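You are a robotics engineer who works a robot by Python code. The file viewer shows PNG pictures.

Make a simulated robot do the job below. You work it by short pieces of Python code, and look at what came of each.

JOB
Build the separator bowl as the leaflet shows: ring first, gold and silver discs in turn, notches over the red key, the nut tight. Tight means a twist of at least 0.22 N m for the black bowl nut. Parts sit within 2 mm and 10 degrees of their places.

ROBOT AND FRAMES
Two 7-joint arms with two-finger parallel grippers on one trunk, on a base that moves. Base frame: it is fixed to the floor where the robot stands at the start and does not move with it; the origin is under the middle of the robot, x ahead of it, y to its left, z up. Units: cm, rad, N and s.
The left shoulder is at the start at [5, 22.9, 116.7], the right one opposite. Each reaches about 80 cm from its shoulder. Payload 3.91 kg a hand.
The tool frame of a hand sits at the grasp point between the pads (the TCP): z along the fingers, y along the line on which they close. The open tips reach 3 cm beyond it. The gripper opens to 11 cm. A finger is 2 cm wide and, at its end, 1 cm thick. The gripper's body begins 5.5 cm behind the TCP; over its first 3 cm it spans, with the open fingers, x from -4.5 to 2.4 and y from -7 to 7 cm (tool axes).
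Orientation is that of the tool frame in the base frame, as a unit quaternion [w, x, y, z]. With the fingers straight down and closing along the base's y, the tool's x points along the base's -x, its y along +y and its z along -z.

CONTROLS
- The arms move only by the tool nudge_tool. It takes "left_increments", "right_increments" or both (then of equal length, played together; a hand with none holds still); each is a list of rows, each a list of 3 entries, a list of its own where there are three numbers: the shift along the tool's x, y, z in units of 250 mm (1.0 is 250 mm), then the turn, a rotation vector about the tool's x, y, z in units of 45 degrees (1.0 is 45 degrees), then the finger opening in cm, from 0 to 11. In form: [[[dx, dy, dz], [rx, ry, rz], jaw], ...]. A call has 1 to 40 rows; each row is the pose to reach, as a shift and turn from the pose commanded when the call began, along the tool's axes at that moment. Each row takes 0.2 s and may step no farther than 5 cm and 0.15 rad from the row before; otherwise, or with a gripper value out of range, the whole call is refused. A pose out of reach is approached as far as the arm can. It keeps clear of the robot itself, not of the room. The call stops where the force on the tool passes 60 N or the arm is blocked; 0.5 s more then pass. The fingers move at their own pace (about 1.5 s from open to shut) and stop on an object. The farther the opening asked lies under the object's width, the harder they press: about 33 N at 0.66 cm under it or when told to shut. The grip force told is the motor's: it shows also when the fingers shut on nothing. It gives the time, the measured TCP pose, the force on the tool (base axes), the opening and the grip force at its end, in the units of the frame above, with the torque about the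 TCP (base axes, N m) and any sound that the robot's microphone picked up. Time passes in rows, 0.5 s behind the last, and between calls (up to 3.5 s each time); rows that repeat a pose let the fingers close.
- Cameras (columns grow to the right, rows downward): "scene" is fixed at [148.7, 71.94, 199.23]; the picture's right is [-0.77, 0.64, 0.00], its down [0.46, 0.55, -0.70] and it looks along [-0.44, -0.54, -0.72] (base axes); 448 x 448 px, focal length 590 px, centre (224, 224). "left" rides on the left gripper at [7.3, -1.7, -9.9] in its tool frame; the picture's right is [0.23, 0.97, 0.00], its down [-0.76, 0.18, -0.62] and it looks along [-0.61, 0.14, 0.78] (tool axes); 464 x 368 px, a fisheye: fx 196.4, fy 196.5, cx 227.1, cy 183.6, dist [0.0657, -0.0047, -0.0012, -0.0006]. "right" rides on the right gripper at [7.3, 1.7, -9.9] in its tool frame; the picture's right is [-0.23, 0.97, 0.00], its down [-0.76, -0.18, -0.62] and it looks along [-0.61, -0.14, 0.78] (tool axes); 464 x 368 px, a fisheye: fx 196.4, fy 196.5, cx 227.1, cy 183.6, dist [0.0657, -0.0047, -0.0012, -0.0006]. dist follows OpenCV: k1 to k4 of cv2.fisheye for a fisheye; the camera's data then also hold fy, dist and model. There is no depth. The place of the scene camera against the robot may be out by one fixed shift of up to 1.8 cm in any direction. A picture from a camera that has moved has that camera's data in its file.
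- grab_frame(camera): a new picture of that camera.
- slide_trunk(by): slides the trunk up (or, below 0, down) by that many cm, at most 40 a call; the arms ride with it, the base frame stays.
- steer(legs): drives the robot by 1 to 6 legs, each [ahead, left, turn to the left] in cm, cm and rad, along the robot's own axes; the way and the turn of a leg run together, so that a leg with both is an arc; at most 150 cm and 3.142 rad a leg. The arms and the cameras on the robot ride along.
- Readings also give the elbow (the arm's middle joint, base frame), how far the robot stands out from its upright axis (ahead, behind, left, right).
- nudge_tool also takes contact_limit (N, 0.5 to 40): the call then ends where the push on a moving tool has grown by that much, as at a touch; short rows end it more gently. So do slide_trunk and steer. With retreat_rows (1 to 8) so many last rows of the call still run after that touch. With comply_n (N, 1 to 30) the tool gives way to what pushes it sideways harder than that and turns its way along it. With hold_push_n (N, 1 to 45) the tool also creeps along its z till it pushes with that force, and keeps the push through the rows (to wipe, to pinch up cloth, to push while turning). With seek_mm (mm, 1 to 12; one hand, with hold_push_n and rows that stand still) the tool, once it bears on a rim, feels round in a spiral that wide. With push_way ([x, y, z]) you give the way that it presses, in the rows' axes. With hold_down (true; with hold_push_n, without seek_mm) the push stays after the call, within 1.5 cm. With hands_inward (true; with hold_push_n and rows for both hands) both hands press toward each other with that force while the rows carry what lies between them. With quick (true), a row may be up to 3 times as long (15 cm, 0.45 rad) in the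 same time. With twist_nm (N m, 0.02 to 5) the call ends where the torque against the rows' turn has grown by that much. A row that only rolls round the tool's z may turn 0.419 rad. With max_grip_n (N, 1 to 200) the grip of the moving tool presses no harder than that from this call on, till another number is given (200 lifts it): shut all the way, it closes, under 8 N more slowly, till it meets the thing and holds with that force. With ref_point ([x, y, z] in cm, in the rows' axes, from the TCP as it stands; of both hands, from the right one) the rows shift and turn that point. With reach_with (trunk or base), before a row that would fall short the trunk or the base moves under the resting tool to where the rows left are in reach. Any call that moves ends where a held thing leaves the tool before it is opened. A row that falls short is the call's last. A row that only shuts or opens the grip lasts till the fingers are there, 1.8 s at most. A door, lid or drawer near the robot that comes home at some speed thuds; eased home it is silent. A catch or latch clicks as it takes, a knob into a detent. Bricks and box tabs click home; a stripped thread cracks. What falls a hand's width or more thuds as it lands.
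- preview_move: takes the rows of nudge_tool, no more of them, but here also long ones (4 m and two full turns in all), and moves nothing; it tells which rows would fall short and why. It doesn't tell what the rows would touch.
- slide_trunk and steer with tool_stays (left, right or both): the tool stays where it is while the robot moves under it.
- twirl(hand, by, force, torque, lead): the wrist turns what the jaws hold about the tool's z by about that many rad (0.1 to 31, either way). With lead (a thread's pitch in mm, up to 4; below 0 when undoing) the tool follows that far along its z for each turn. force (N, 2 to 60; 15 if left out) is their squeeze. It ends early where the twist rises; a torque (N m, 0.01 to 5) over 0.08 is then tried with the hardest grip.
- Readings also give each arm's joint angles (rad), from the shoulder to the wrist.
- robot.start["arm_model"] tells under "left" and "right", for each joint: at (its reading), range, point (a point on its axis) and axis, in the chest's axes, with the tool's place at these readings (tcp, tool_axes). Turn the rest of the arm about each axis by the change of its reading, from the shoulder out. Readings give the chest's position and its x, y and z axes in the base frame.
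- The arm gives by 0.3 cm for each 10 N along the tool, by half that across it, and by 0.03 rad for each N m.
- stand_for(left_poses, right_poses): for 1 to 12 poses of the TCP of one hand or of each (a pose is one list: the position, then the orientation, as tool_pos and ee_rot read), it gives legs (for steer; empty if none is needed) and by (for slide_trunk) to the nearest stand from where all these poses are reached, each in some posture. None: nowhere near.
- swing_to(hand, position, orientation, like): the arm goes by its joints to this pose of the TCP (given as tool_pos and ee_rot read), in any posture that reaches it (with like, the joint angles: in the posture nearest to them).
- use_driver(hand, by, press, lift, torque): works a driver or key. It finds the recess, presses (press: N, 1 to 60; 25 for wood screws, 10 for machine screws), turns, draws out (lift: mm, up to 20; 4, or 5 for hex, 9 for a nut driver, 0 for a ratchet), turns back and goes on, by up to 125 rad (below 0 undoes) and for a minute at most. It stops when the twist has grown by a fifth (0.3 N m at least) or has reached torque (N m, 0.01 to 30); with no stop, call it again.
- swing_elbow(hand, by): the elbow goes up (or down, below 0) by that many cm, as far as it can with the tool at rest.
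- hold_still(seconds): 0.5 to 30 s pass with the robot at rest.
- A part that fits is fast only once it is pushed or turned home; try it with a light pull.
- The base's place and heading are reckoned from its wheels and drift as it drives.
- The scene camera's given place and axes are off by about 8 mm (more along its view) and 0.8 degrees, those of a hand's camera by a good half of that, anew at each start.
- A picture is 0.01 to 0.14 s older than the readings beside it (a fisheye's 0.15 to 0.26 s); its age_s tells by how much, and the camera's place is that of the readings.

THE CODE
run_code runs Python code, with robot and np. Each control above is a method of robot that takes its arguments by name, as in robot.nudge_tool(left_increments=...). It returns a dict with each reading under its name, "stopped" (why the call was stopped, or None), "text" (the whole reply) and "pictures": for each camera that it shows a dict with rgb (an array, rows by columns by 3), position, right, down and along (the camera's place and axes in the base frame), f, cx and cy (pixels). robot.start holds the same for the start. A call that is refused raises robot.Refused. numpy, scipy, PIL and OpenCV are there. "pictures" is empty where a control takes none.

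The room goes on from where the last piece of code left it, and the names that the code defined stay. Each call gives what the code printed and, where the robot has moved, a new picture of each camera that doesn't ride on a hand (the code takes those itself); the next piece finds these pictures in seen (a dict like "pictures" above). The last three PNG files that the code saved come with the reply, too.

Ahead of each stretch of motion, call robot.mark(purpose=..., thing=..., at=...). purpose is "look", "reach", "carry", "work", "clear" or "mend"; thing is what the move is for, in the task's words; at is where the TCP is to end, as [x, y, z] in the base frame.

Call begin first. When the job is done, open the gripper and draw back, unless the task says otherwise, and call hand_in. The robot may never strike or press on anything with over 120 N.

Request:
begin()

```text
The code runs in /workdir/runs/start0.
t: 0.0
left_tool_pos: [41.36, 5.3, 128.16]
left_ee_rot: [-0.001, 0.0, 1.0, -0.001]
left_ft_force: [-0.1, -0.2, -0.6]
left_torque: [0.02, -0.01, 0.02]
left_width: 10.98
left_finger_force: 0.0
left_joint angles: [2.147, 0.284, -1.381, 1.326, 2.07, -2.011, 1.21]
left_elbow: [30.16, 29.89, 133.4]
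right_tool_pos: [37.31, -25.02, 119.83]
right_ee_rot: [0.0, -0.001, 1.0, 0.0]
right_ft_force: [0.7, 0.7, 0.1]
right_torque: [0.0, -0.02, -0.01]
right_width: 11.0
right_finger_force: 0.1
right_joint angles: [-0.286, 2.398, 0.653, 1.878, -0.757, 1.518, -2.457]
right_elbow: [13.47, -43.19, 138.82]
trunk travel left (down, up): [-38.7, 11.6]
robot x, y, heading: [-0.0, 0.29, -0.001]
stands out: [45.8, 29.5, 36.4, 50.4]
chest position: [0.02, 0.01, 116.79]
chest axes: [[1.0, 0.0, 0.0], [0.0, 1.0, 0.0], [0.0, 0.0, 1.0]]
at 0 s; pictures: scene
```

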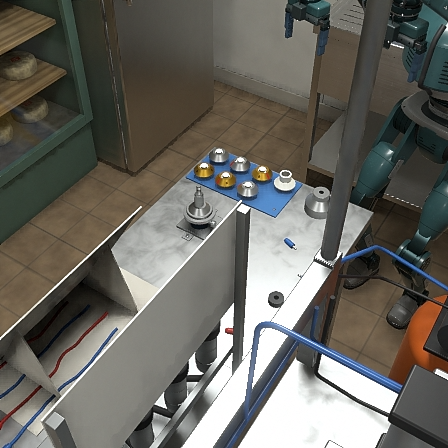

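```python
from PIL import Image
import json
print(robot.start.keys())
print(robot.start['arm_model'])
def save(p,name,s=2):
    im=Image.fromarray(p['rgb']); im=im.resize((im.width*s,im.height*s),Image.LANCZOS); im.save(name)
P={}
for c in ['scene','left','right']:
    r=robot.grab_frame(camera=c)
    p=r['pictures'][c]; P[c]=p
    print(c,{k:v for k,v in p.items() if k!='rgb'})
    save(p,c+'.png',2 if c!='scene' else 3)
print(r['text'])
```

```text
dict_keys(['stopped', 'text', 't', 'left_tool_pos', 'left_ee_rot', 'left_ft_force', 'left_torque', 'left_width', 'left_finger_force', 'left_joint angles', 'left_elbow', 'right_tool_pos', 'right_ee_rot', 'right_ft_force', 'right_torque', 'right_width', 'right_finger_force', 'right_joint angles', 'right_elbow', 'trunk travel left (down, up)', 'robot x, y, heading', 'stands out', 'chest position', 'chest axes', 'pictures', 'arm_model'])
{'left': {'at': [2.14675, 0.28501, -1.38125, 1.32593, 2.07048, -2.0101, 1.20951], 'range': [[-1.15192, 2.96706], [-0.40143, 2.56563], [-2.56563, 2.56563], [0.03491, 2.51327], [-2.86234, 2.86234], [-2.00713, 2.00713], [-3.00197, 3.00197]], 'point': [[5.0, 16.46, 0.0], [5.0, 22.9, 0.0], [12.49, 25.51, 4.86], [30.21, 29.73, 16.82], [34.78, 22.61, 21.77], [41.32, 5.34, 30.46], [41.31, 5.34, 24.96]], 'axis': [[0.0, -1.0, 0.0], [-0.5446, 0.0, 0.8387], [-0.8049, -0.2811, -0.5226], [0.5792, -0.1807, -0.7949], [-0.3203, 0.8462, -0.4258], [-0.9355, -0.3533, 0.0014], [0.0011, 0.001, 1.0]], 'slides': [False, False, False, False, False, False, False], 'tcp': [41.3, 5.32, 11.46], 'tool_axes': [[-1.0, 0.0001, 0.0011], [0.0001, 1.0, -0.001], [-0.0011, -0.001, -1.0]]}, 'right': {'at': [-0.28588, 2.39896, 0.65275, 1.87815, -0.75817, 1.51913, -2.45777], 'range': [[-1.15192, 2.96706], [-0.40143, 2.56563], [-2.56563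, 2.56563], [0.03491, 2.51327], [-2.86234, 2.86234], [-2.00713, 2.00713], [-3.00197, 3.00197]], 'point': [[5.0, -16.46, 0.0], [5.0, -22.9, 0.0], [6.93, -29.19, 6.57], [13.19, -42.97, 22.25], [21.55, -37.93, 23.21], [37.34, -25.05, 22.15], [37.34, -25.05, 16.65]], 'axis': [[0.0, -1.0, 0.0], [-0.9594, 0.0, 0.2819], [0.2077, -0.6762, 0.7068], [-0.4313, 0.5852, 0.6866], [0.774, 0.6311, -0.0516], [-0.6319, 0.775, 0.0], [0.0, 0.0, -1.0]], 'slides': [False, False, False, False, False, False, False], 'tcp': [37.34, -25.05, 3.15], 'tool_axes': [[-1.0, -0.0001, 0.0], [-0.0001, 1.0, 0.0], [0.0, 0.0, -1.0]]}}
scene {'position': array([148.7 ,  71.94, 199.23]), 'right': array([-0.7715,  0.6362,  0.    ]), 'down': array([ 0.4558,  0.5528, -0.6975]), 'along': array([-0.4438, -0.5382, -0.7165]), 'f': 589.7, 'cx': 224.0, 'cy': 224.0, 'age_s': 0.044}
left {'position': array([ 34.1 ,   3.62, 137.96]), 'right': array([-2.283e-01,  9.736e-01, -7.000e-04]), 'down': array([0.7624, 0.1792, 0.6218]), 'along': array([ 0.6055,  0.1415, -0.7832]), 'f': 196.4, 'cx': 227.1, 'cy': 183.6, 'fy': 196.5, 'dist': array([ 0.0657, -0.0047, -0.0012, -0.0006]), 'model': 'fisheye', 'age_s': 0.234}
right {'position': array([ 29.97, -23.41, 129.59]), 'right': array([2.267e-01, 9.740e-01, 1.000e-04]), 'down': array([ 0.7611, -0.1773,  0.6239]), 'along': array([ 0.6077, -0.1413, -0.7815]), 'f': 196.4, 'cx': 227.1, 'cy': 183.6, 'fy': 196.5, 'dist': array([ 0.0657, -0.0047, -0.0012, -0.0006]), 'model': 'fisheye', 'age_s': 0.187}
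taken
at 0 s; pictures: scene.png, left.png, right.png
```

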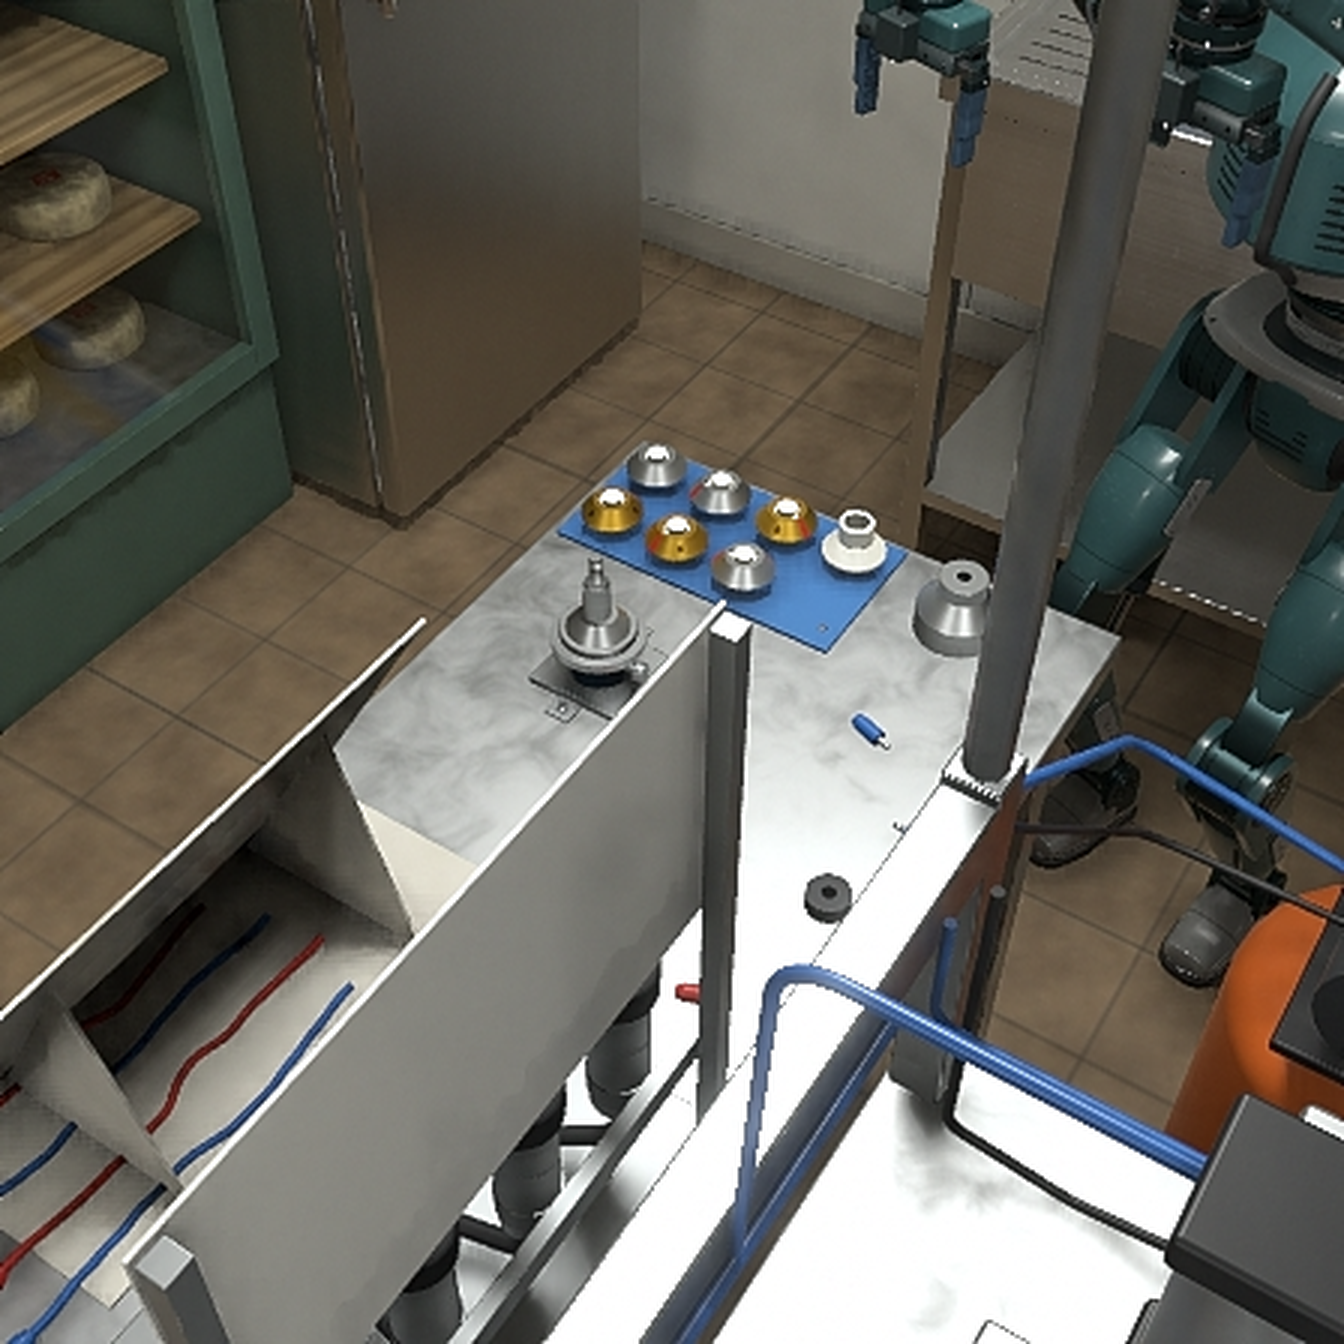

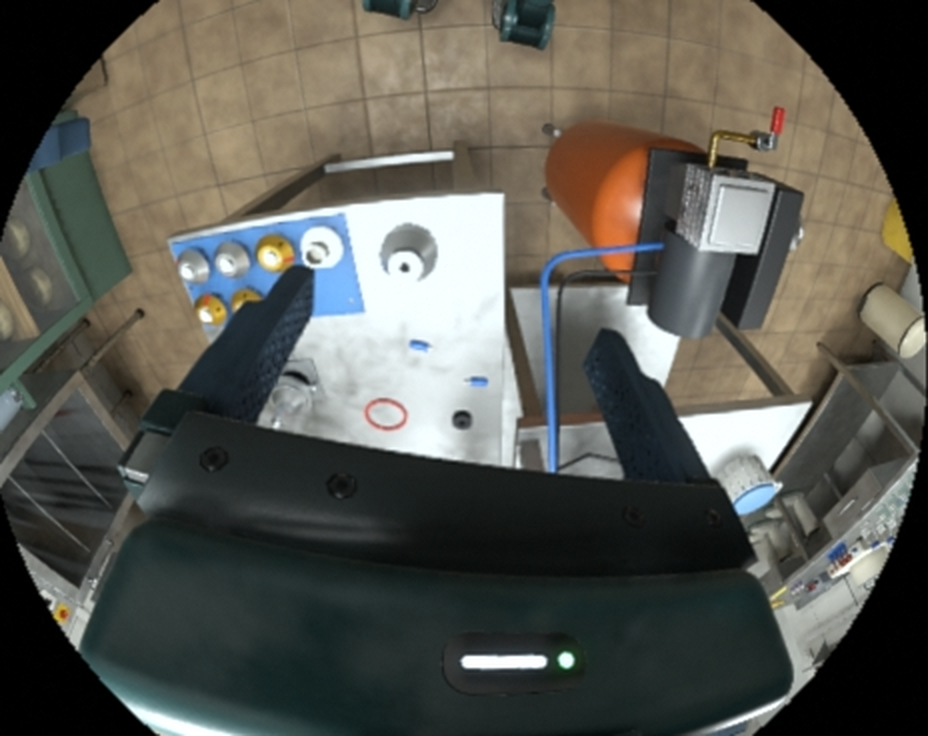

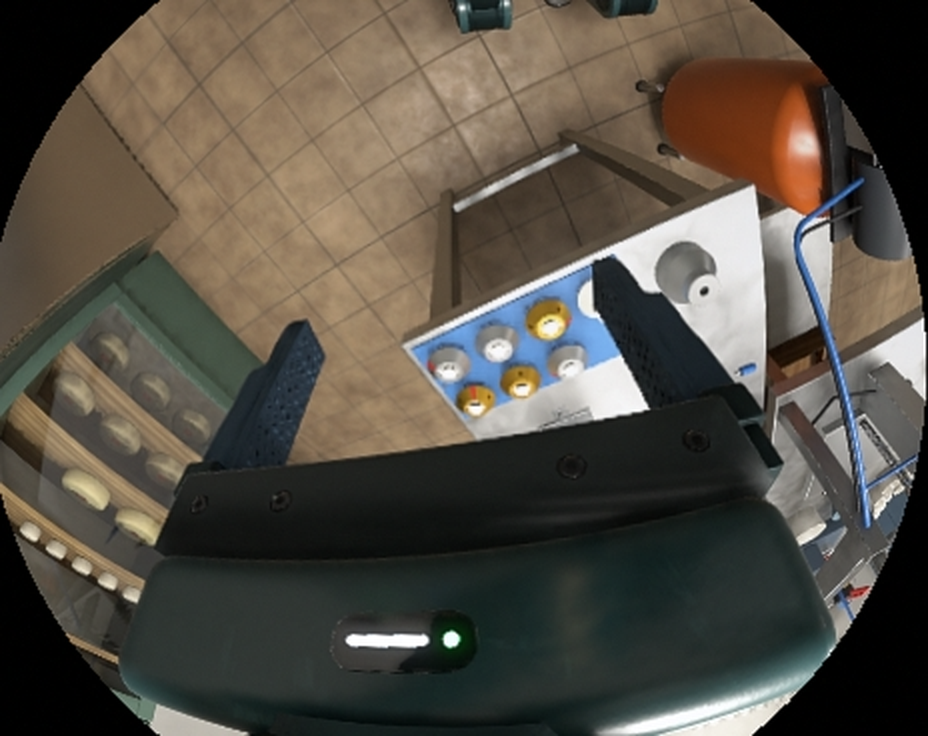

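```python
import cv2
from scipy.spatial.transform import Rotation as Rot
def ray(p,u,v):
    if p.get('model')=='fisheye':
        K=np.array([[p['f'],0,p['cx']],[0,p['fy'],p['cy']],[0,0,1.]])
        xd=(u-p['cx'])/p['f']; yd=(v-p['cy'])/p['fy']
        td=np.hypot(xd,yd); th=td; k=p['dist']
        for i in range(20):
            f=th*(1+k[0]*th**2+k[1]*th**4+k[2]*th**6+k[3]*th**8)-td
            df=1+3*k[0]*th**2+5*k[1]*th**4+7*k[2]*th**6+9*k[3]*th**8
            th-=f/df
        s=np.sin(th)/max(td,1e-9)
        d=xd*s*p['right']+yd*s*p['down']+np.cos(th)*p['along']
    else:
        d=(u-p['cx'])/p['f']*p['right']+(v-p['cy'])/p['f']*p['down']+p['along']
    return np.array(p['position'],float),d/np.linalg.norm(d)
def proj(p,X):
    X=np.atleast_2d(np.array(X,float))-p['position']
    x=X@p['right'];y=X@p['down'];z=X@p['along']
    if p.get('model')=='fisheye':
        r=np.hypot(x,y); th=np.arctan2(r,z); k=p['dist']
        td=th*(1+k[0]*th**2+k[1]*th**4+k[2]*th**6+k[3]*th**8)
        return np.c_[p['cx']+p['f']*td*x/r,p['cy']+p['fy']*td*y/r]
    return np.c_[p['cx']+p['f']*x/z,p['cy']+p['f']*y/z]
def onz(p,u,v,z):
    o,d=ray(p,u,v); return o+d*(z-o[2])/d[2]
def tri(obs):
    A=np.zeros((3,3));b=np.zeros(3);R=[]
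    for p,u,v in obs:
        o,d=ray(p,u,v);M=np.eye(3)-np.outer(d,d);A+=M;b+=M@o;R.append((o,M))
    X=np.linalg.solve(A,b)
    return X,[round(float(np.linalg.norm(M@(X-o))),2) for o,M in R]
def crop(p,box,s,name):
    im=Image.fromarray(p['rgb']).crop(box); im=im.resize((im.width*s,im.height*s),Image.BICUBIC); im.save(name)
np.set_printoptions(precision=2,suppress=True)
S,L,R=P['scene'],P['left'],P['right']
print('hood top',tri([(S,963/3,577/3),(L,404/2,267/2),(R,703/2,291/2)]))
print('table corner R',tri([(S,645/3,441/3),(L,168/2,239/2),(R,404/2,343/2)]))
print('table corner L',tri([(S,1119/3,636/3),(L,503/2,194/2),(R,754/2,185/2)]))
print('nut',tri([(S,828/3,891/3),(L,462/2,420/2)]))
print('mat corner',tri([(S,826/3,652/3),(L,364/2,312/2)]))
print('disc1',tri([(S,657/3,455/3),(L,189/2,268/2),(R,450/2,368/2)]))
crop(S,(170,135,350,255),7,'a.png')
crop(L,(70,85,270,245),6,'b.png')
crop(R,(190,85,390,245),6,'c.png')
```

```text
hood top (array([55.04,  0.82, 92.66]), [1.49, 1.25, 0.69])
table corner R (array([ 59.82, -38.07,  85.44]), [2.06, 1.11, 1.25])
table corner L (array([44.54, 11.05, 86.94]), [1.37, 1.39, 0.66])
nut (array([85.2 , 15.83, 87.98]), [1.24, 1.24])
mat corner (array([66.88, -4.07, 87.09]), [1.26, 1.26])
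disc1 (array([ 62.83, -32.22,  88.81]), [2.12, 1.1, 1.17])
at 0 s; pictures: a.png, b.png, c.png
```

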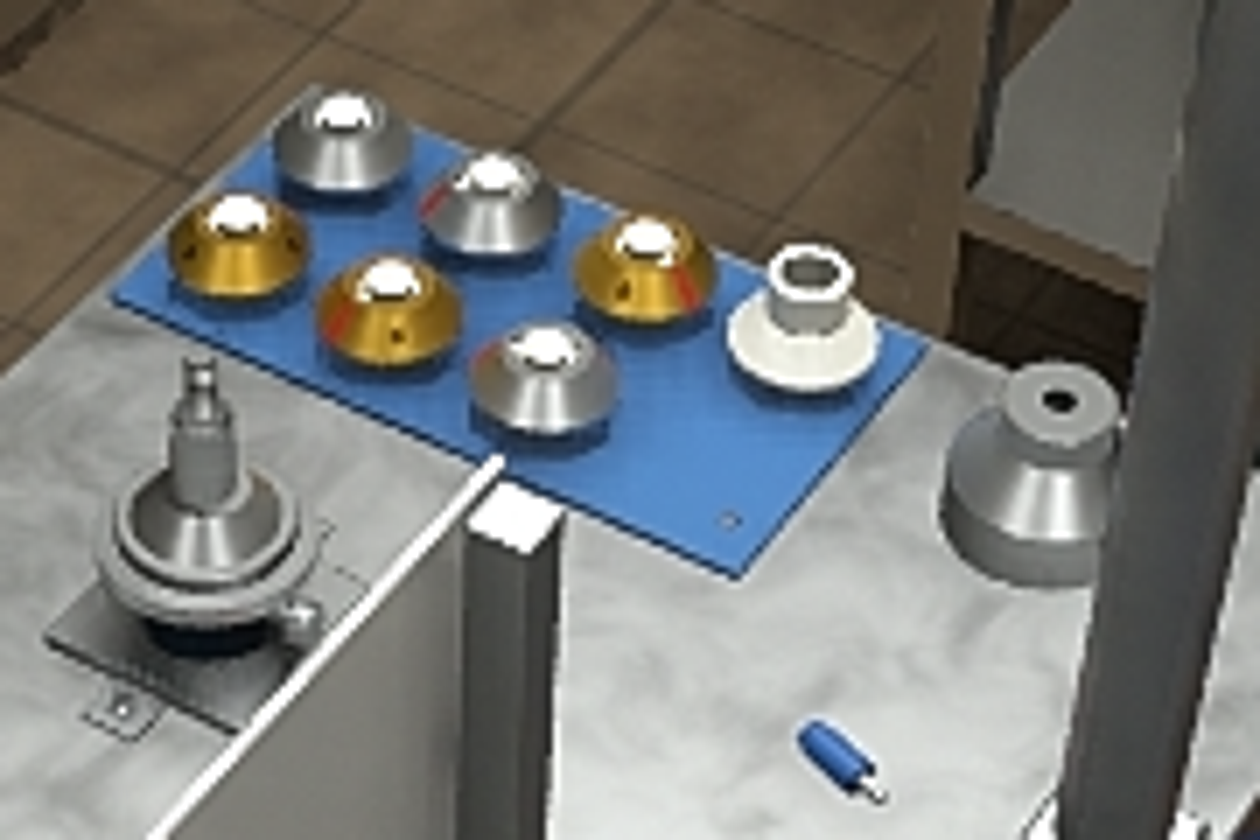

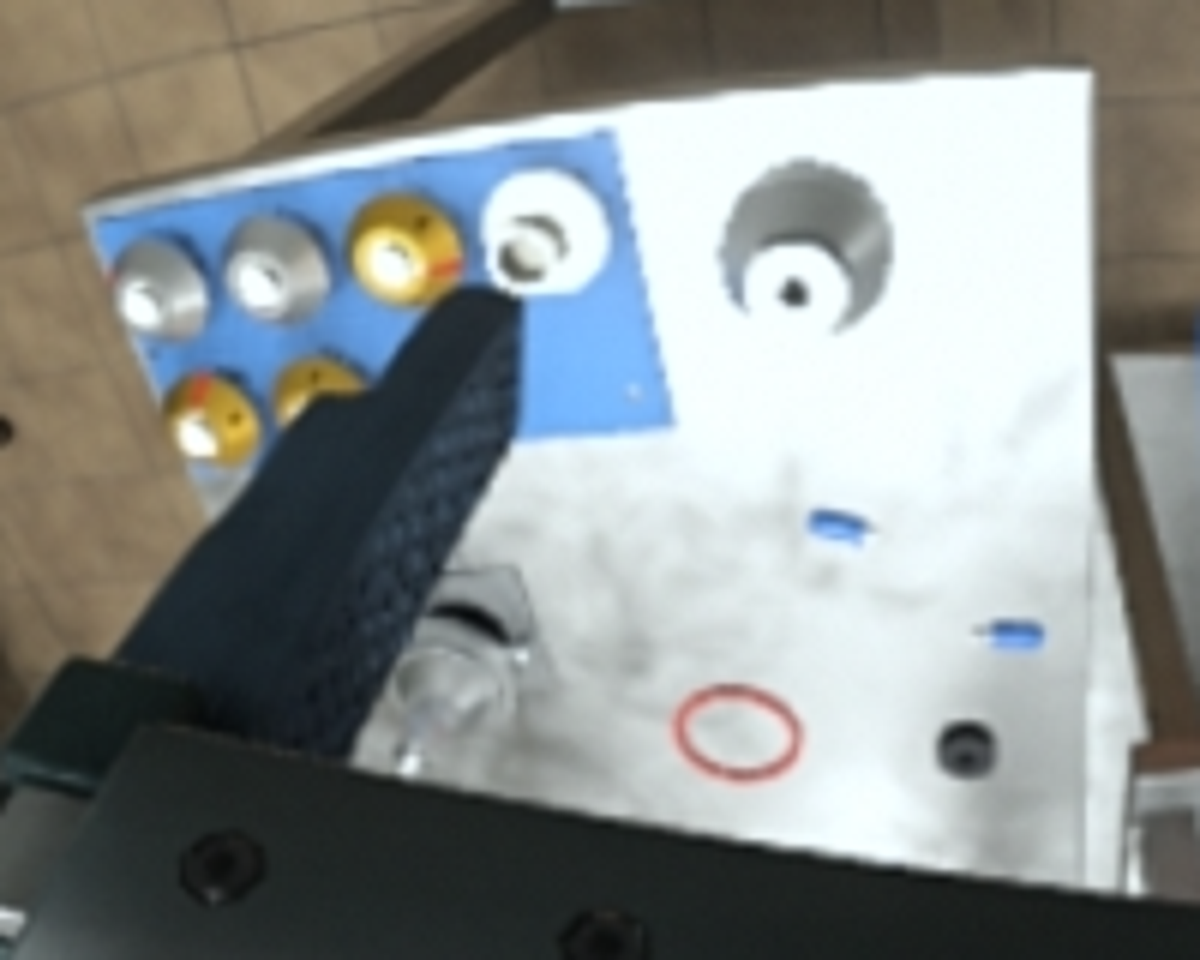

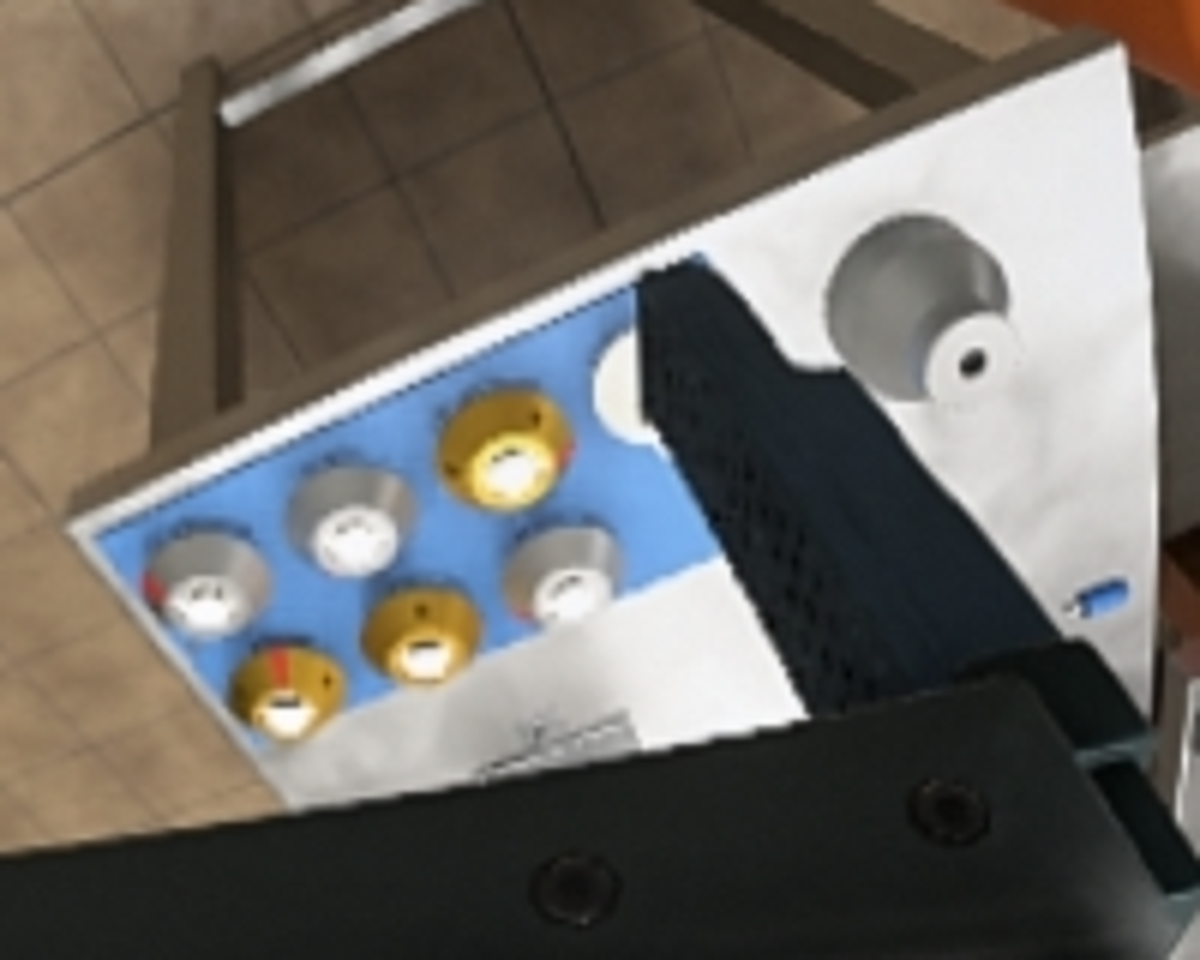

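```python
def Lc(x,y): return (L,70+x/6-0.5,85+y/6-0.5)
def Rc(x,y): return (R,190+x/6-0.5,85+y/6-0.5)
def Sc(x,y): return (S,170+x/7-0.5,135+y/7-0.5)
print('hood top',tri([Lc(794,291),Rc(972,363)]))
print('corner R',tri([Lc(83,211),Rc(70,527)]))
print('corner L',tri([Lc(1092,71),Rc(1120,44)]))
print('mat c',tri([Lc(610,131),Rc(703,252)]))
print('blue thing',tri([Lc(836,526),Rc(1103,597)]))
print('d3 top',tri([Lc(395,262),Rc(512,478)]))
print('d1 top',tri([Lc(140,305),Rc(207,607)]))
for z in (84,85,86):
    print(z)
    for n,a in dict(ring=Lc(738,732),nut=Lc(967,745),cR=Lc(83,211),cL=Lc(1092,71),edgeL=Lc(1085,880),matc=Lc(677,427),blue2=Lc(1018,634),plate=Lc(520,567)).items(): print(' ',n,onz(*a,z))
    for n,a in dict(cR=(S,645/3,441/3),cL=(S,1119/3,636/3),matc=Sc(738,578),leaf1=(S,361/3,805/3),leaf2=(S,478/3,865/3),leaf3=(S,412/3,930/3),base=Sc(210,625),edgeR=(S,335/3,745/3),nut=(S,828/3,905/3)).items(): print('  S',n,onz(*a,z))
crop(S,(0,180,260,448),5,'a.png')
crop(R,(350,60,464,340),5,'b.png')
crop(L,(230,40,464,330),4,'c.png')
```

```text
hood top (array([55.63,  1.98, 90.61]), [0.19, 0.19])
corner R (array([ 60.56, -38.29,  83.44]), [0.4, 0.4])
corner L (array([44.9 , 13.  , 83.59]), [0.12, 0.12])
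mat c (array([51.82, -7.98, 84.83]), [0.32, 0.32])
blue thing (array([62.66,  5.56, 97.94]), [0.1, 0.1])
d3 top (array([ 59.34, -17.54,  87.45]), [0.05, 0.05])
d1 top (array([ 63.46, -32.11,  87.73]), [0.34, 0.34])
84
  ring [90.07  2.79 84.  ]
  nut [87.71 17.6  84.  ]
  cR [ 60.7  -38.14  84.  ]
  cL [44.94 12.91 84.  ]
  edgeL [99.75 29.6  84.  ]
  matc [67.97 -3.23 84.  ]
  blue2 [77.76 18.3  84.  ]
  plate [ 79.57 -11.75  84.  ]
  S cR [ 58.14 -42.31  84.  ]
  S cL [42.38  8.16 84.  ]
  S matc [64.79 -7.73 84.  ]
  S leaf1 [107.65 -19.24  84.  ]
  S leaf2 [103.71  -7.68  84.  ]
  S leaf3 [111.53  -5.67  84.  ]
  S base [ 82.43 -18.93  84.  ]
  S edgeR [105.71 -26.48  84.  ]
  S nut [84.3 13.6 84. ]
85
  ring [89.03  2.8  85.  ]
  nut [86.72 17.34 85.  ]
  cR [ 60.21 -37.37  85.  ]
  cL [44.74 12.74 85.  ]
  edgeL [98.53 29.12 85.  ]
  matc [67.34 -3.1  85.  ]
  blue2 [76.96 18.03 85.  ]
  plate [ 78.73 -11.47  85.  ]
  S cR [ 58.92 -41.32  85.  ]
  S cL [43.3   8.72 85.  ]
  S matc [65.52 -7.04 85.  ]
  S leaf1 [108.01 -18.45  85.  ]
  S leaf2 [104.1   -6.99  85.  ]
  S leaf3 [111.85  -5.    85.  ]
  S base [ 83.01 -18.14  85.  ]
  S edgeR [106.09 -25.63  85.  ]
  S nut [84.86 14.1  85.  ]
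86
  ring [87.99  2.82 86.  ]
  nut [85.73 17.08 86.  ]
  cR [ 59.71 -36.6   86.  ]
  cL [44.53 12.57 86.  ]
  edgeL [97.31 28.64 86.  ]
  matc [66.71 -2.97 86.  ]
  blue2 [76.15 17.75 86.  ]
  plate [ 77.88 -11.18  86.  ]
  S cR [ 59.71 -40.32  86.  ]
  S cL [44.22  9.27 86.  ]
  S matc [66.25 -6.35 86.  ]
  S leaf1 [108.37 -17.66  86.  ]
  S leaf2 [104.49  -6.3   86.  ]
  S leaf3 [112.17  -4.32  86.  ]
  S base [ 83.58 -17.35  86.  ]
  S edgeR [106.46 -24.78  86.  ]
  S nut [85.42 14.61 86.  ]
at 0 s; pictures: a.png, b.png, c.png
```

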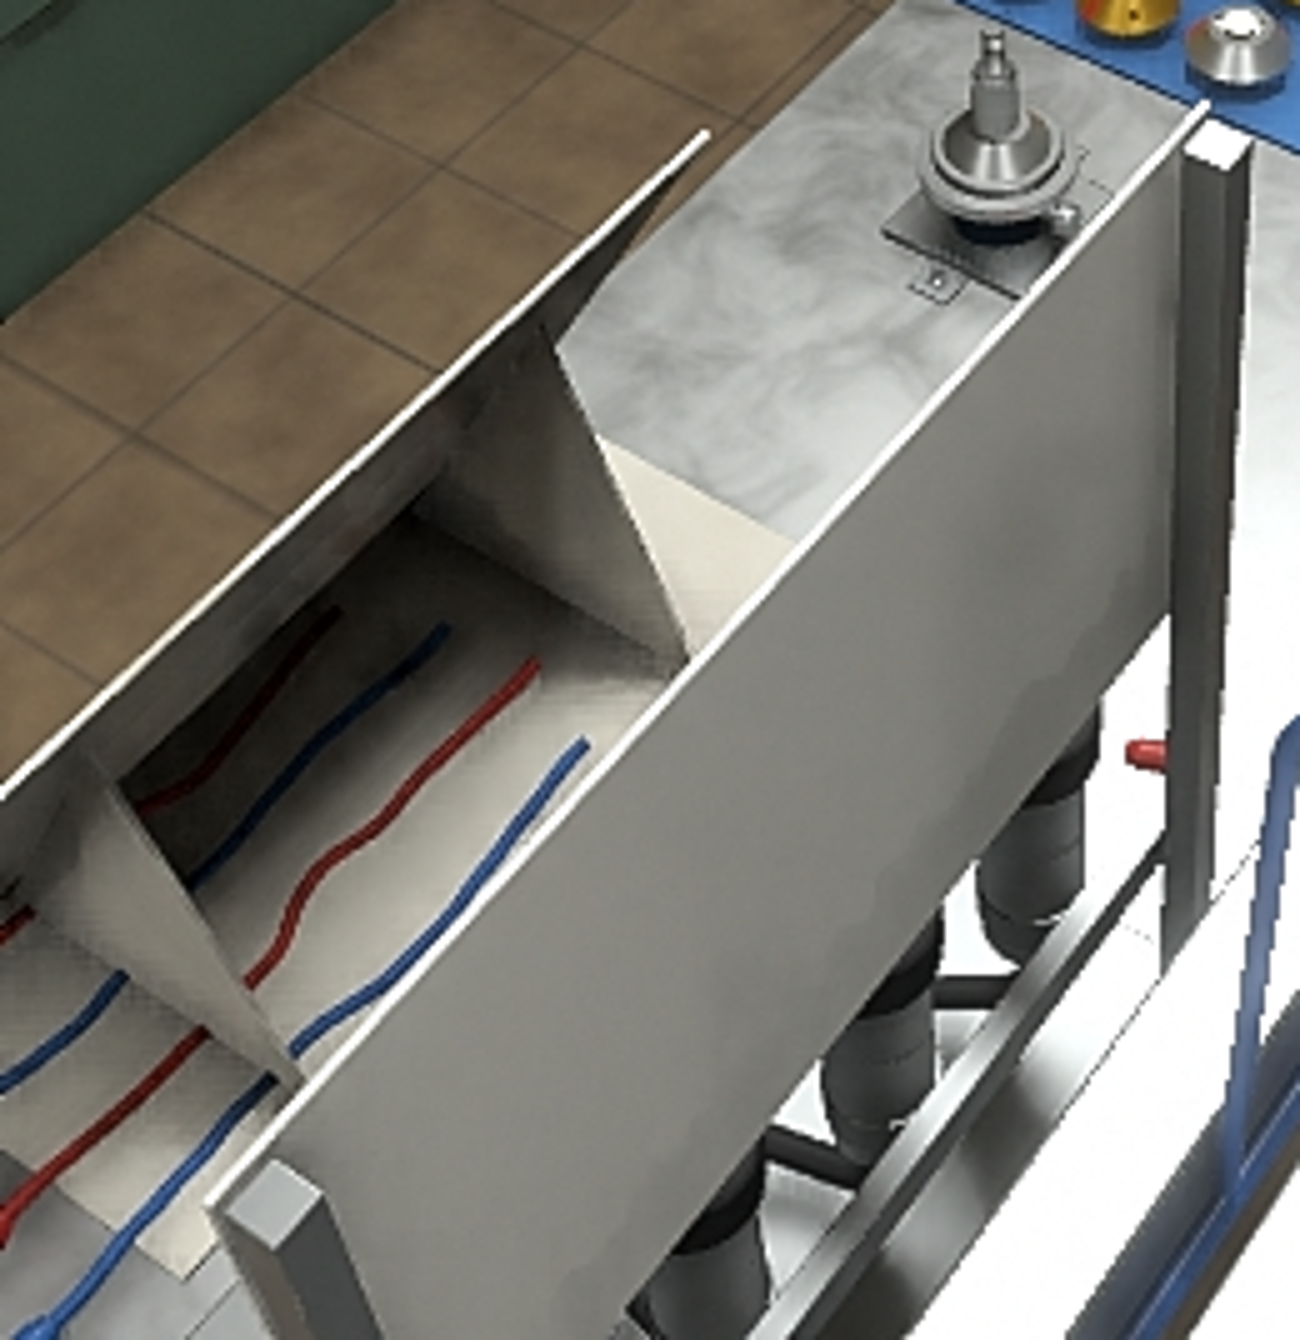

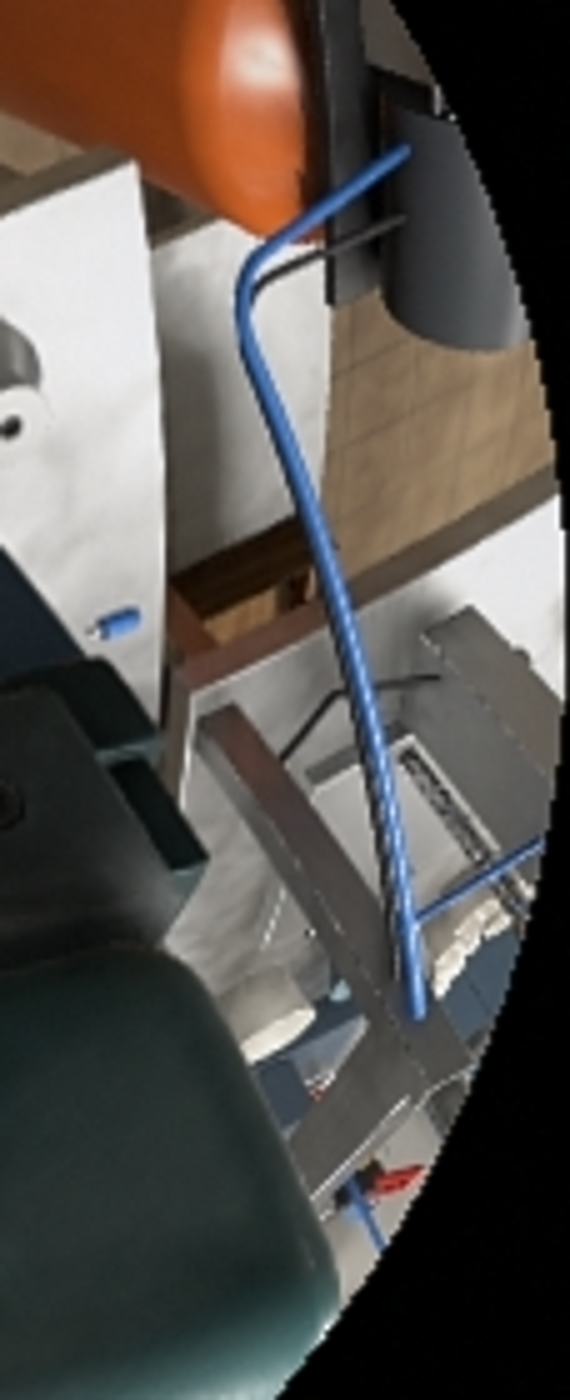

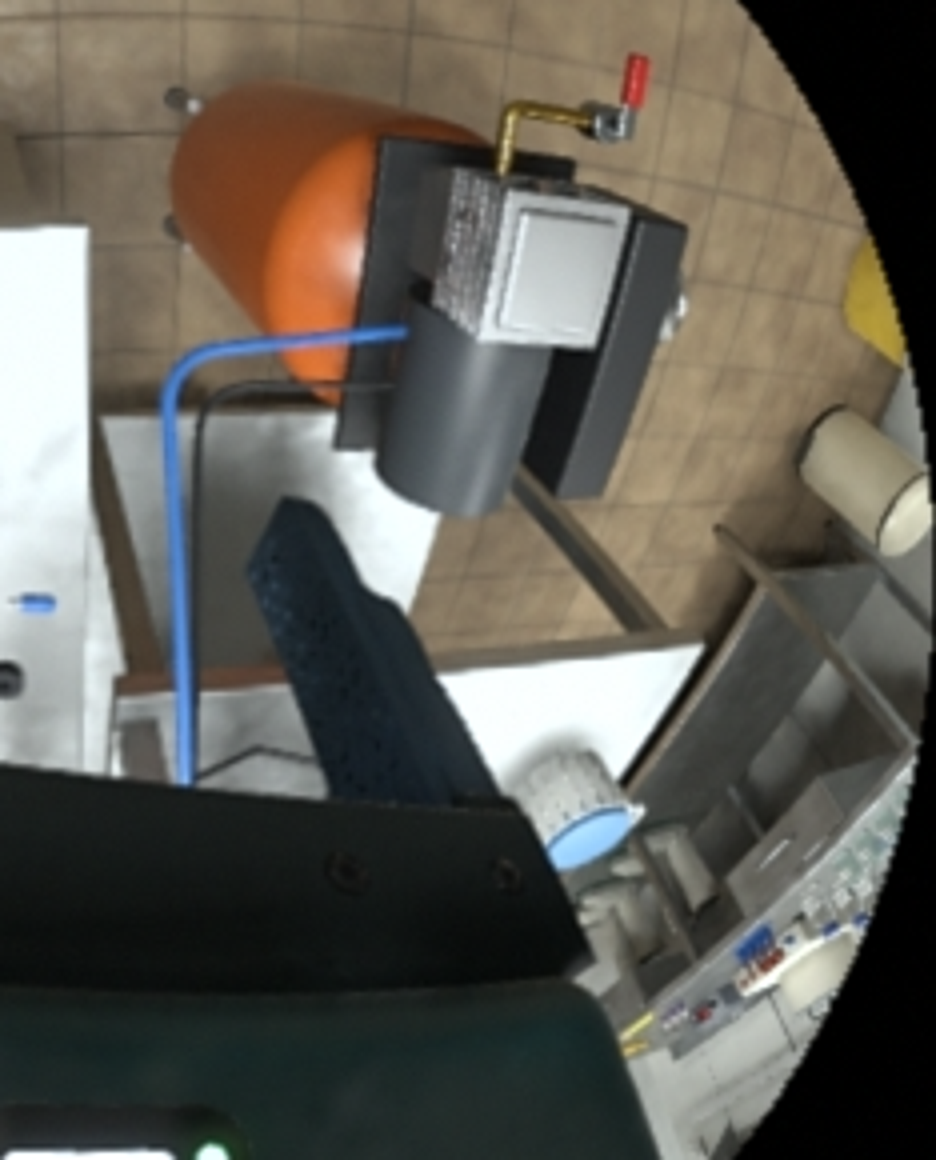

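```python
L2=lambda x,y:(L,230+x/4-.5,40+y/4-.5)
R2=lambda x,y:(R,350+x/5-.5,60+y/5-.5)
S3=lambda x,y:(S,x/3-.5,y/3-.5)
print('pipe start',tri([L2(405,332),R2(408,150)]))
print('pipe bend',tri([L2(180,370),R2(247,280)]),tri([L2(180,370),R2(247,280),S3(1130,742)]))
print('pipe end',tri([R2(418,1018),S3(1028,778)]))
print('cable start',tri([L2(392,385),R2(404,218)]))
print('table2 corner',tri([L2(118,696),R2(190,690)]))
print('post foot',tri([L2(155,718),R2(235,703)]))
print('plate corner',tri([L2(335,450),R2(330,305)]))
print('beam end',tri([R2(440,1090),S3(985,775)]))
print('knee',tri([(L,390/2,8/2),(R,480/2,20/2)]))
print('spindle top',tri([Lc(407,765),Sc(199,365)]))
th=np.arctan2(60.7-44.94,12.91+38.14); print(np.degrees(th))
U=np.array([np.cos(th),np.sin(th),0]);V=np.array([-np.sin(th),np.cos(th),0])
for n,X in dict(cR=[60.7,-38.14,0],cL=[44.94,12.91,0],ring=[90,2.8,0],nut=[87,17.4,0],bowl=[85,-15,0],hood=[55.6,2,0],d1=[63.5,-32,0],robot=[0,0.3,0]).items(): print(n,np.dot(X,U).round(1),np.dot(X,V).round(1))
```

```text
pipe start (array([46.39, 42.64, 78.18]), [0.1, 0.1])
pipe bend (array([52.97, 22.85, 83.61]), [0.57, 0.57]) (array([52.4 , 20.11, 86.38]), [1.62, 1.3, 2.18])
pipe end (array([ 85.76,  29.25, 114.9 ]), [0.89, 0.89])
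cable start (array([51.45, 44.12, 77.79]), [0.03, 0.03])
table2 corner (array([89.4 , 30.41, 82.05]), [0.33, 0.33])
post foot (array([90.44, 34.7 , 83.62]), [0.2, 0.2])
plate corner (array([61.95, 46.59, 70.28]), [0.19, 0.19])
beam end (array([ 89.89,  30.24, 119.03]), [0.17, 0.17])
knee (array([ 16.29, -14.81,  38.57]), [0.65, 0.65])
spindle top (array([ 83.42, -15.71,  98.65]), [1.77, 1.77])
17.156343465876454
cR 46.7 -54.3
cL 46.7 -0.9
ring 86.8 -23.9
nut 88.3 -9.0
bowl 76.8 -39.4
hood 53.7 -14.5
d1 51.2 -49.3
robot 0.1 0.3
at 0 s; pictures: none, as the robot has not moved
```

```python
def uv(X): return np.array([np.dot(X,U),np.dot(X,V),X[2]])
def xy(u,v,z): return u*U+v*V+np.array([0,0,z])
for n,a in dict(fridge=(400,525),fridge2=(640,325),cab=(292,492),footR=(1045,860),footL=(1185,985),shelfleg=(912,545)).items(): X=onz(*S3(*a),0); print(n,X,uv(X))
for n,o in dict(barR=[(L,328/2,166/2),(R,457/2,207/2)],barL=[(L,453/2,156/2),(R,575/2,148/2)],legL=[(L,461/2,142/2),(R,565/2,133/2)]).items():
    X,e=tri(o);print(n,X,uv(X),e)
def qdown(yaw):
    # fingers down; yaw=0: tool x along -base x
    r=Rot.from_euler('z',yaw)*Rot.from_quat([0,1,0,0])
    q=r.as_quat(); return [q[3],q[0],q[1],q[2]]
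q=qdown(th)
print(robot.stand_for(left_poses=[[90,2.8,87]+q,[87,17.4,87]+q,[85,-15,92]+q,[85,-15,108]+q,[55.6,2,92]+q],right_poses=[[85,-15,92]+q,[85,-15,106]+q,[63.5,-32,88]+q,[57,-10,90]+q]))
crop(L,(160,0,300,40),8,'a.png')
crop(S,(320,40,448,340),4,'b.png')
```

```text
fridge [  38.85 -134.86   -0.  ] [  -2.66 -140.32   -0.  ]
fridge2 [ -29.85 -154.83    0.  ] [ -74.19 -139.14    0.  ]
cab [  48.55 -154.22    0.  ] [   0.9  -161.68    0.  ]
footR [  8.04 -15.4    0.  ] [  3.14 -17.08   0.  ]
footL [ 9.46 10.95  0.  ] [12.27  7.68  0.  ]
shelfleg [-25.12 -75.45  -0.  ] [-46.26 -64.68  -0.  ]
barR [ 61.55 -29.89  14.04] [ 49.99 -46.71  14.04] [0.19, 0.19]
barL [51.46  7.42 11.52] [51.36 -8.09 11.52] [0.48, 0.48]
legL [48.88  9.47 -6.71] [49.5  -5.37 -6.71] [0.17, 0.17]
{'stopped': None, 'text': 'legs: None\nby: None', 'legs': None, 'by': None, 'pictures': {}}
at 0 s; pictures: scene, a.png, b.png
```

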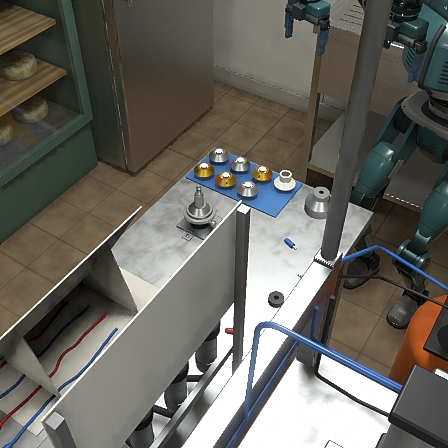

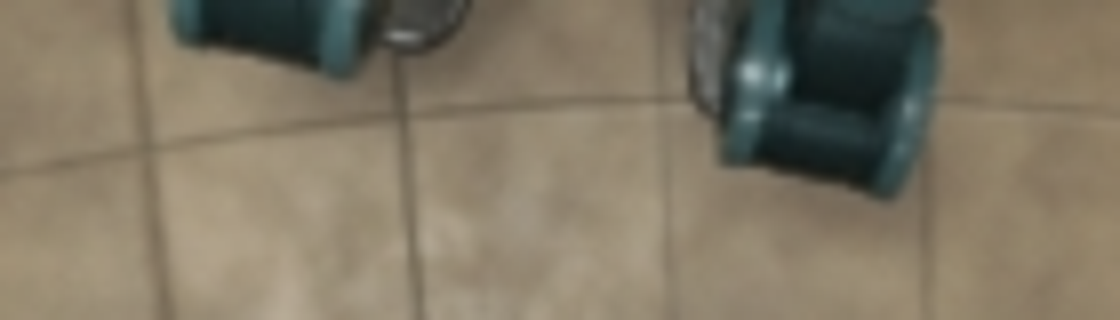

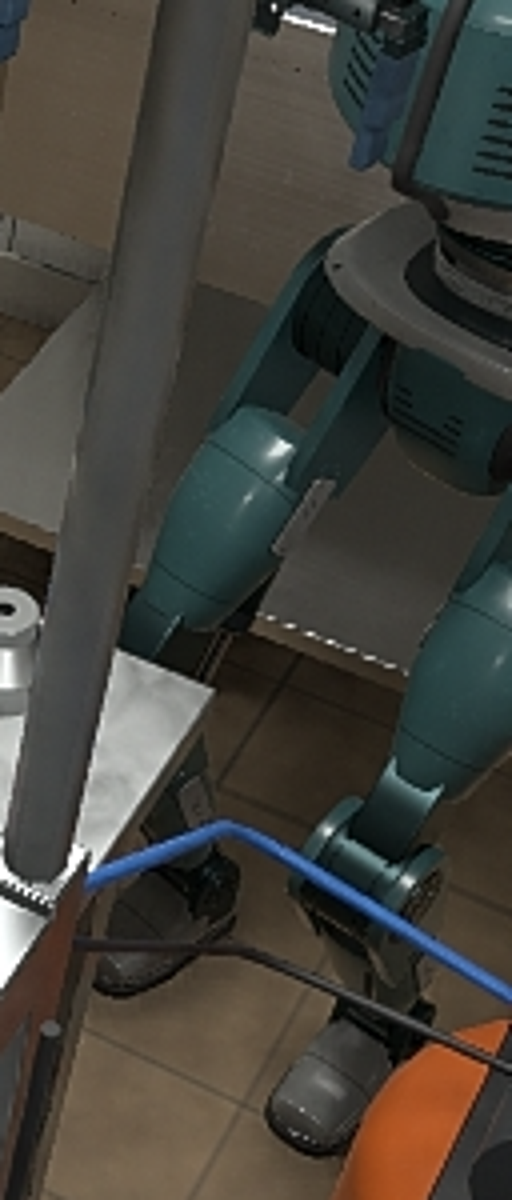

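```python
for n,kw in dict(ringL=dict(left_poses=[[90,2.8,87]+q]),ringR=dict(right_poses=[[90,2.8,87]+q]),nutL=dict(left_poses=[[87,17.4,87]+q]),bowlL=dict(left_poses=[[85,-15,92]+q,[85,-15,108]+q]),
   R=dict(right_poses=[[85,-15,92]+q,[85,-15,106]+q,[63.5,-32,88]+q,[57,-10,90]+q]),
   Lall=dict(left_poses=[[90,2.8,87]+q,[87,17.4,87]+q,[85,-15,92]+q,[85,-15,108]+q,[55.6,2,92]+q])).items():
    print(n,robot.stand_for(**kw)['text'].replace('\n',' '))
AM=robot.start['arm_model']
def fk(hand,qj,full=False):
    m=AM[hand]; Rm=np.eye(3); t=np.zeros(3); pts=[]
    for i in range(7):
        a=np.array(m['axis'][i],float);a/=np.linalg.norm(a);p=np.array(m['point'][i],float)
        pts.append(Rm@p+t)
        Ri=Rot.from_rotvec(a*(qj[i]-m['at'][i])).as_matrix()
        t=t+Rm@(p-Ri@p); Rm=Rm@Ri
    X=Rm@np.array(m['tcp'])+t; A=Rm@np.array(m['tool_axes']).T
    return (X,A,pts) if full else (X,A)
from scipy.optimize import least_squares
def ik(hand,X,A,q0,w=0.02):
    rg=np.array(AM[hand]['range']); q0=np.clip(q0,rg[:,0]+1e-3,rg[:,1]-1e-3)
    def f(qj):
        x,a=fk(hand,qj); return np.r_[x-X,20*Rot.from_matrix(A.T@a).as_rotvec(),w*(qj-q0)]
    s=least_squares(f,q0,bounds=(rg[:,0],rg[:,1])); return s.x,np.linalg.norm(s.fun[:6])
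def Rdown(yaw): return (Rot.from_euler('z',yaw)*Rot.from_quat([0,1,0,0])).as_matrix()
for ru,rv in [(26,-28),(29,-28),(29,-32)]:
  print('stand',ru,rv)
  for hand,seq in dict(left=[(86.8,-24,100),(86.8,-24,87),(77,-39.4,106),(77,-39.4,92),(54,-14.5,100),(54,-14.5,92),(88.3,-9,87)],right=[(77,-39.4,106),(77,-39.4,92),(51,-49.3,100),(51,-49.3,88),(51,-26,90),(54,-14.5,92),(86.8,-24,87)]).items():
    qj=np.array(AM[hand]['at'])
    for u_,v_,z_ in seq:
        qj,e=ik(hand,np.array([u_-ru,v_-rv,z_-116.8]),Rdown(0),qj)
        print('  ',hand,(u_,v_,z_),qj,round(e,2),'elbow',fk(hand,qj,True)[2][3]+[ru,rv,116.8])
```

```text
ringL legs: [[22.5, -15.0, 0.0], [0.0, 0.0, -1.047]] by: 0.0
ringR legs: [[22.5, -15.0, 0.0], [0.0, 0.0, 1.571]] by: 0.0
nutL legs: [[15.0, 7.5, 0.0], [0.0, 0.0, -1.047]] by: -10.0
bowlL legs: [[22.5, -22.5, 0.0], [0.0, 0.0, -0.524]] by: 0.0
R legs: [[22.5, -15.0, 0.0], [0.0, 0.0, 0.524]] by: 0.0
Lall legs: [[22.5, -22.5, 0.0], [0.0, 0.0, -1.047]] by: -20.0
stand 26 -28
   left (86.8, -24, 100) [ 1.65 -0.   -1.7   0.67  1.72 -1.56  0.66] 0.0 elbow [ 61.91  -7.11 119.11]
   left (86.8, -24, 87) [ 1.43 -0.06 -1.76  0.54  1.66 -1.36  0.6 ] 0.0 elbow [ 61.47  -9.01 112.16]
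   left (77, -39.4, 106) [ 1.77 -0.25 -1.63  0.78  1.78 -1.64  1.03] 0.0 elbow [ 59.95 -14.74 122.63]
   left (77, -39.4, 92) [ 1.54 -0.25 -1.76  0.81  1.67 -1.42  1.05] 0.0 elbow [ 60.54 -14.62 115.41]
   left (54, -14.5, 100) [ 1.79  0.79 -1.69  2.43  1.69 -1.48  1.63] 0.0 elbow [ 53.8   15.46 121.54]
   left (54, -14.5, 92) [ 1.61  0.76 -1.86  2.41  1.39 -1.38  1.66] 0.0 elbow [ 54.73  14.94 117.08]
   left (88.3, -9, 87) [ 1.43  0.29 -1.69  0.73  1.6  -1.36  0.44] 0.0 elbow [ 60.94   1.82 112.22]
   right (77, -39.4, 106) [-1.15  2.57  1.25  1.62 -1.23  1.38 -2.17] 2.97 elbow [ 55.95 -66.2  127.22]
   right (77, -39.4, 92) [-1.15  2.57  0.87  1.76 -1.29  0.9  -2.15] 5.86 elbow [ 56.03 -66.5  126.54]
   right (51, -49.3, 100) [-0.97  2.07  1.03  2.51 -1.34  1.37 -1.81] 1.81 elbow [ 45.02 -77.29 125.26]
   right (51, -49.3, 88) [-1.15  2.25  0.62  2.51 -1.93  1.   -1.54] 0.26 elbow [ 50.31 -74.26 123.62]
   right (51, -26, 90) [-1.15  2.57  0.98  2.44 -1.64  0.77 -1.35] 11.34 elbow [ 56.03 -66.39 126.73]
   right (54, -14.5, 92) [-1.15  2.57  1.1   2.36 -1.53  0.67 -1.43] 19.2 elbow [ 56.   -66.29 126.94]
   right (86.8, -24, 87) [-1.15  2.57  0.87  1.79 -1.36  0.57 -2.08] 21.43 elbow [ 56.03 -66.5  126.54]
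stand 29 -28
   left (86.8, -24, 100) [ 1.67  0.12 -1.69  0.95  1.71 -1.54  0.82] 0.0 elbow [ 64.9   -3.4  119.57]
   left (86.8, -24, 87) [ 1.46  0.08 -1.77  0.86  1.62 -1.34  0.79] 0.0 elbow [ 64.81  -4.66 112.83]
   left (77, -39.4, 106) [ 1.78 -0.18 -1.61  0.99  1.78 -1.62  1.17] 0.0 elbow [ 63.5  -12.6  123.02]
   left (77, -39.4, 92) [ 1.55 -0.18 -1.76  1.01  1.65 -1.4   1.19] 0.0 elbow [ 64.12 -12.65 115.81]
   left (54, -14.5, 100) [ 1.12  0.66 -1.03  2.51  1.57 -2.01  1.76] 0.34 elbow [ 57.45  12.45 106.45]
   left (54, -14.5, 92) [ 0.94  0.74 -1.23  2.51  1.2  -1.86  1.63] 0.0 elbow [ 53.82  14.52 103.12]
   left (88.3, -9, 87) [ 1.21  0.39 -1.23  1.    1.19 -1.56  0.55] 0.0 elbow [ 61.74   5.06 107.2 ]
   right (77, -39.4, 106) [-1.15  2.57  1.27  1.69 -1.23  1.42 -2.1 ] 1.68 elbow [ 58.94 -66.18 127.26]
   right (77, -39.4, 92) [-1.15  2.57  0.88  1.82 -1.32  0.93 -2.08] 4.63 elbow [ 59.03 -66.49 126.56]
   right (51, -49.3, 100) [-1.    2.07  1.08  2.51 -1.27  1.41 -1.8 ] 3.99 elbow [ 48.43 -77.2  124.86]
   right (51, -49.3, 88) [-1.15  2.31  0.57  2.51 -1.89  0.96 -1.53] 2.28 elbow [ 54.4  -73.18 124.05]
   right (51, -26, 90) [-1.15  2.57  0.98  2.51 -1.67  0.77 -1.28] 11.7 elbow [ 59.03 -66.39 126.73]
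   right (54, -14.5, 92) [-1.15  2.57  1.11  2.41 -1.55  0.67 -1.37] 19.36 elbow [ 59.   -66.29 126.95]
   right (86.8, -24, 87) [-1.15  2.57  0.87  1.83 -1.37  0.58 -2.03] 20.1 elbow [ 59.03 -66.5  126.55]
stand 29 -32
   left (86.8, -24, 100) [ 1.67  0.23 -1.68  1.04  1.7  -1.54  0.8 ] 0.0 elbow [ 64.49  -3.84 119.6 ]
   left (86.8, -24, 87) [ 1.46  0.2  -1.76  0.96  1.6  -1.33  0.78] 0.0 elbow [ 64.56  -5.01 113.01]
   left (77, -39.4, 106) [ 1.78 -0.04 -1.61  1.16  1.78 -1.61  1.2 ] 0.0 elbow [ 64.22 -12.23 123.27]
   left (77, -39.4, 92) [ 1.56 -0.04 -1.76  1.18  1.63 -1.39  1.22] 0.0 elbow [ 64.89 -12.36 116.14]
   left (54, -14.5, 100) [ 1.05  0.82 -0.93  2.51  1.61 -2.01  1.6 ] 1.34 elbow [ 54.05  12.38 106.72]
   left (54, -14.5, 92) [ 0.63  0.8  -0.88  2.51  1.16 -2.01  1.4 ] 0.86 elbow [48.38 12.13 99.26]
   left (88.3, -9, 87) [ 1.11  0.43 -0.99  1.01  1.02 -1.64  0.44] 0.0 elbow [ 60.4    2.17 104.92]
   right (77, -39.4, 106) [-1.15  2.57  1.29  1.74 -1.24  1.33 -2.04] 4.15 elbow [ 58.93 -70.18 127.3 ]
   right (77, -39.4, 92) [-1.15  2.57  0.92  1.87 -1.35  0.88 -2.01] 7.04 elbow [ 59.03 -70.46 126.62]
   right (51, -49.3, 100) [-0.6   2.57  0.69  2.51 -1.05  0.92 -1.79] 3.39 elbow [ 50.32 -70.72 137.98]
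   right (51, -49.3, 88) [-1.15  2.57  0.62  2.51 -1.89  0.87 -1.28] 1.74 elbow [ 58.99 -70.81 126.15]
   right (51, -26, 90) [-1.15  2.57  1.01  2.49 -1.65  0.72 -1.29] 14.64 elbow [ 59.02 -70.36 126.79]
   right (54, -14.5, 92) [-1.15  2.57  1.12  2.41 -1.54  0.63 -1.37] 22.54 elbow [ 59.   -70.28 126.99]
   right (86.8, -24, 87) [-1.15  2.57  0.9   1.86 -1.39  0.56 -1.99] 22.76 elbow [ 59.03 -70.47 126.59]
at 0 s; pictures: scene
```

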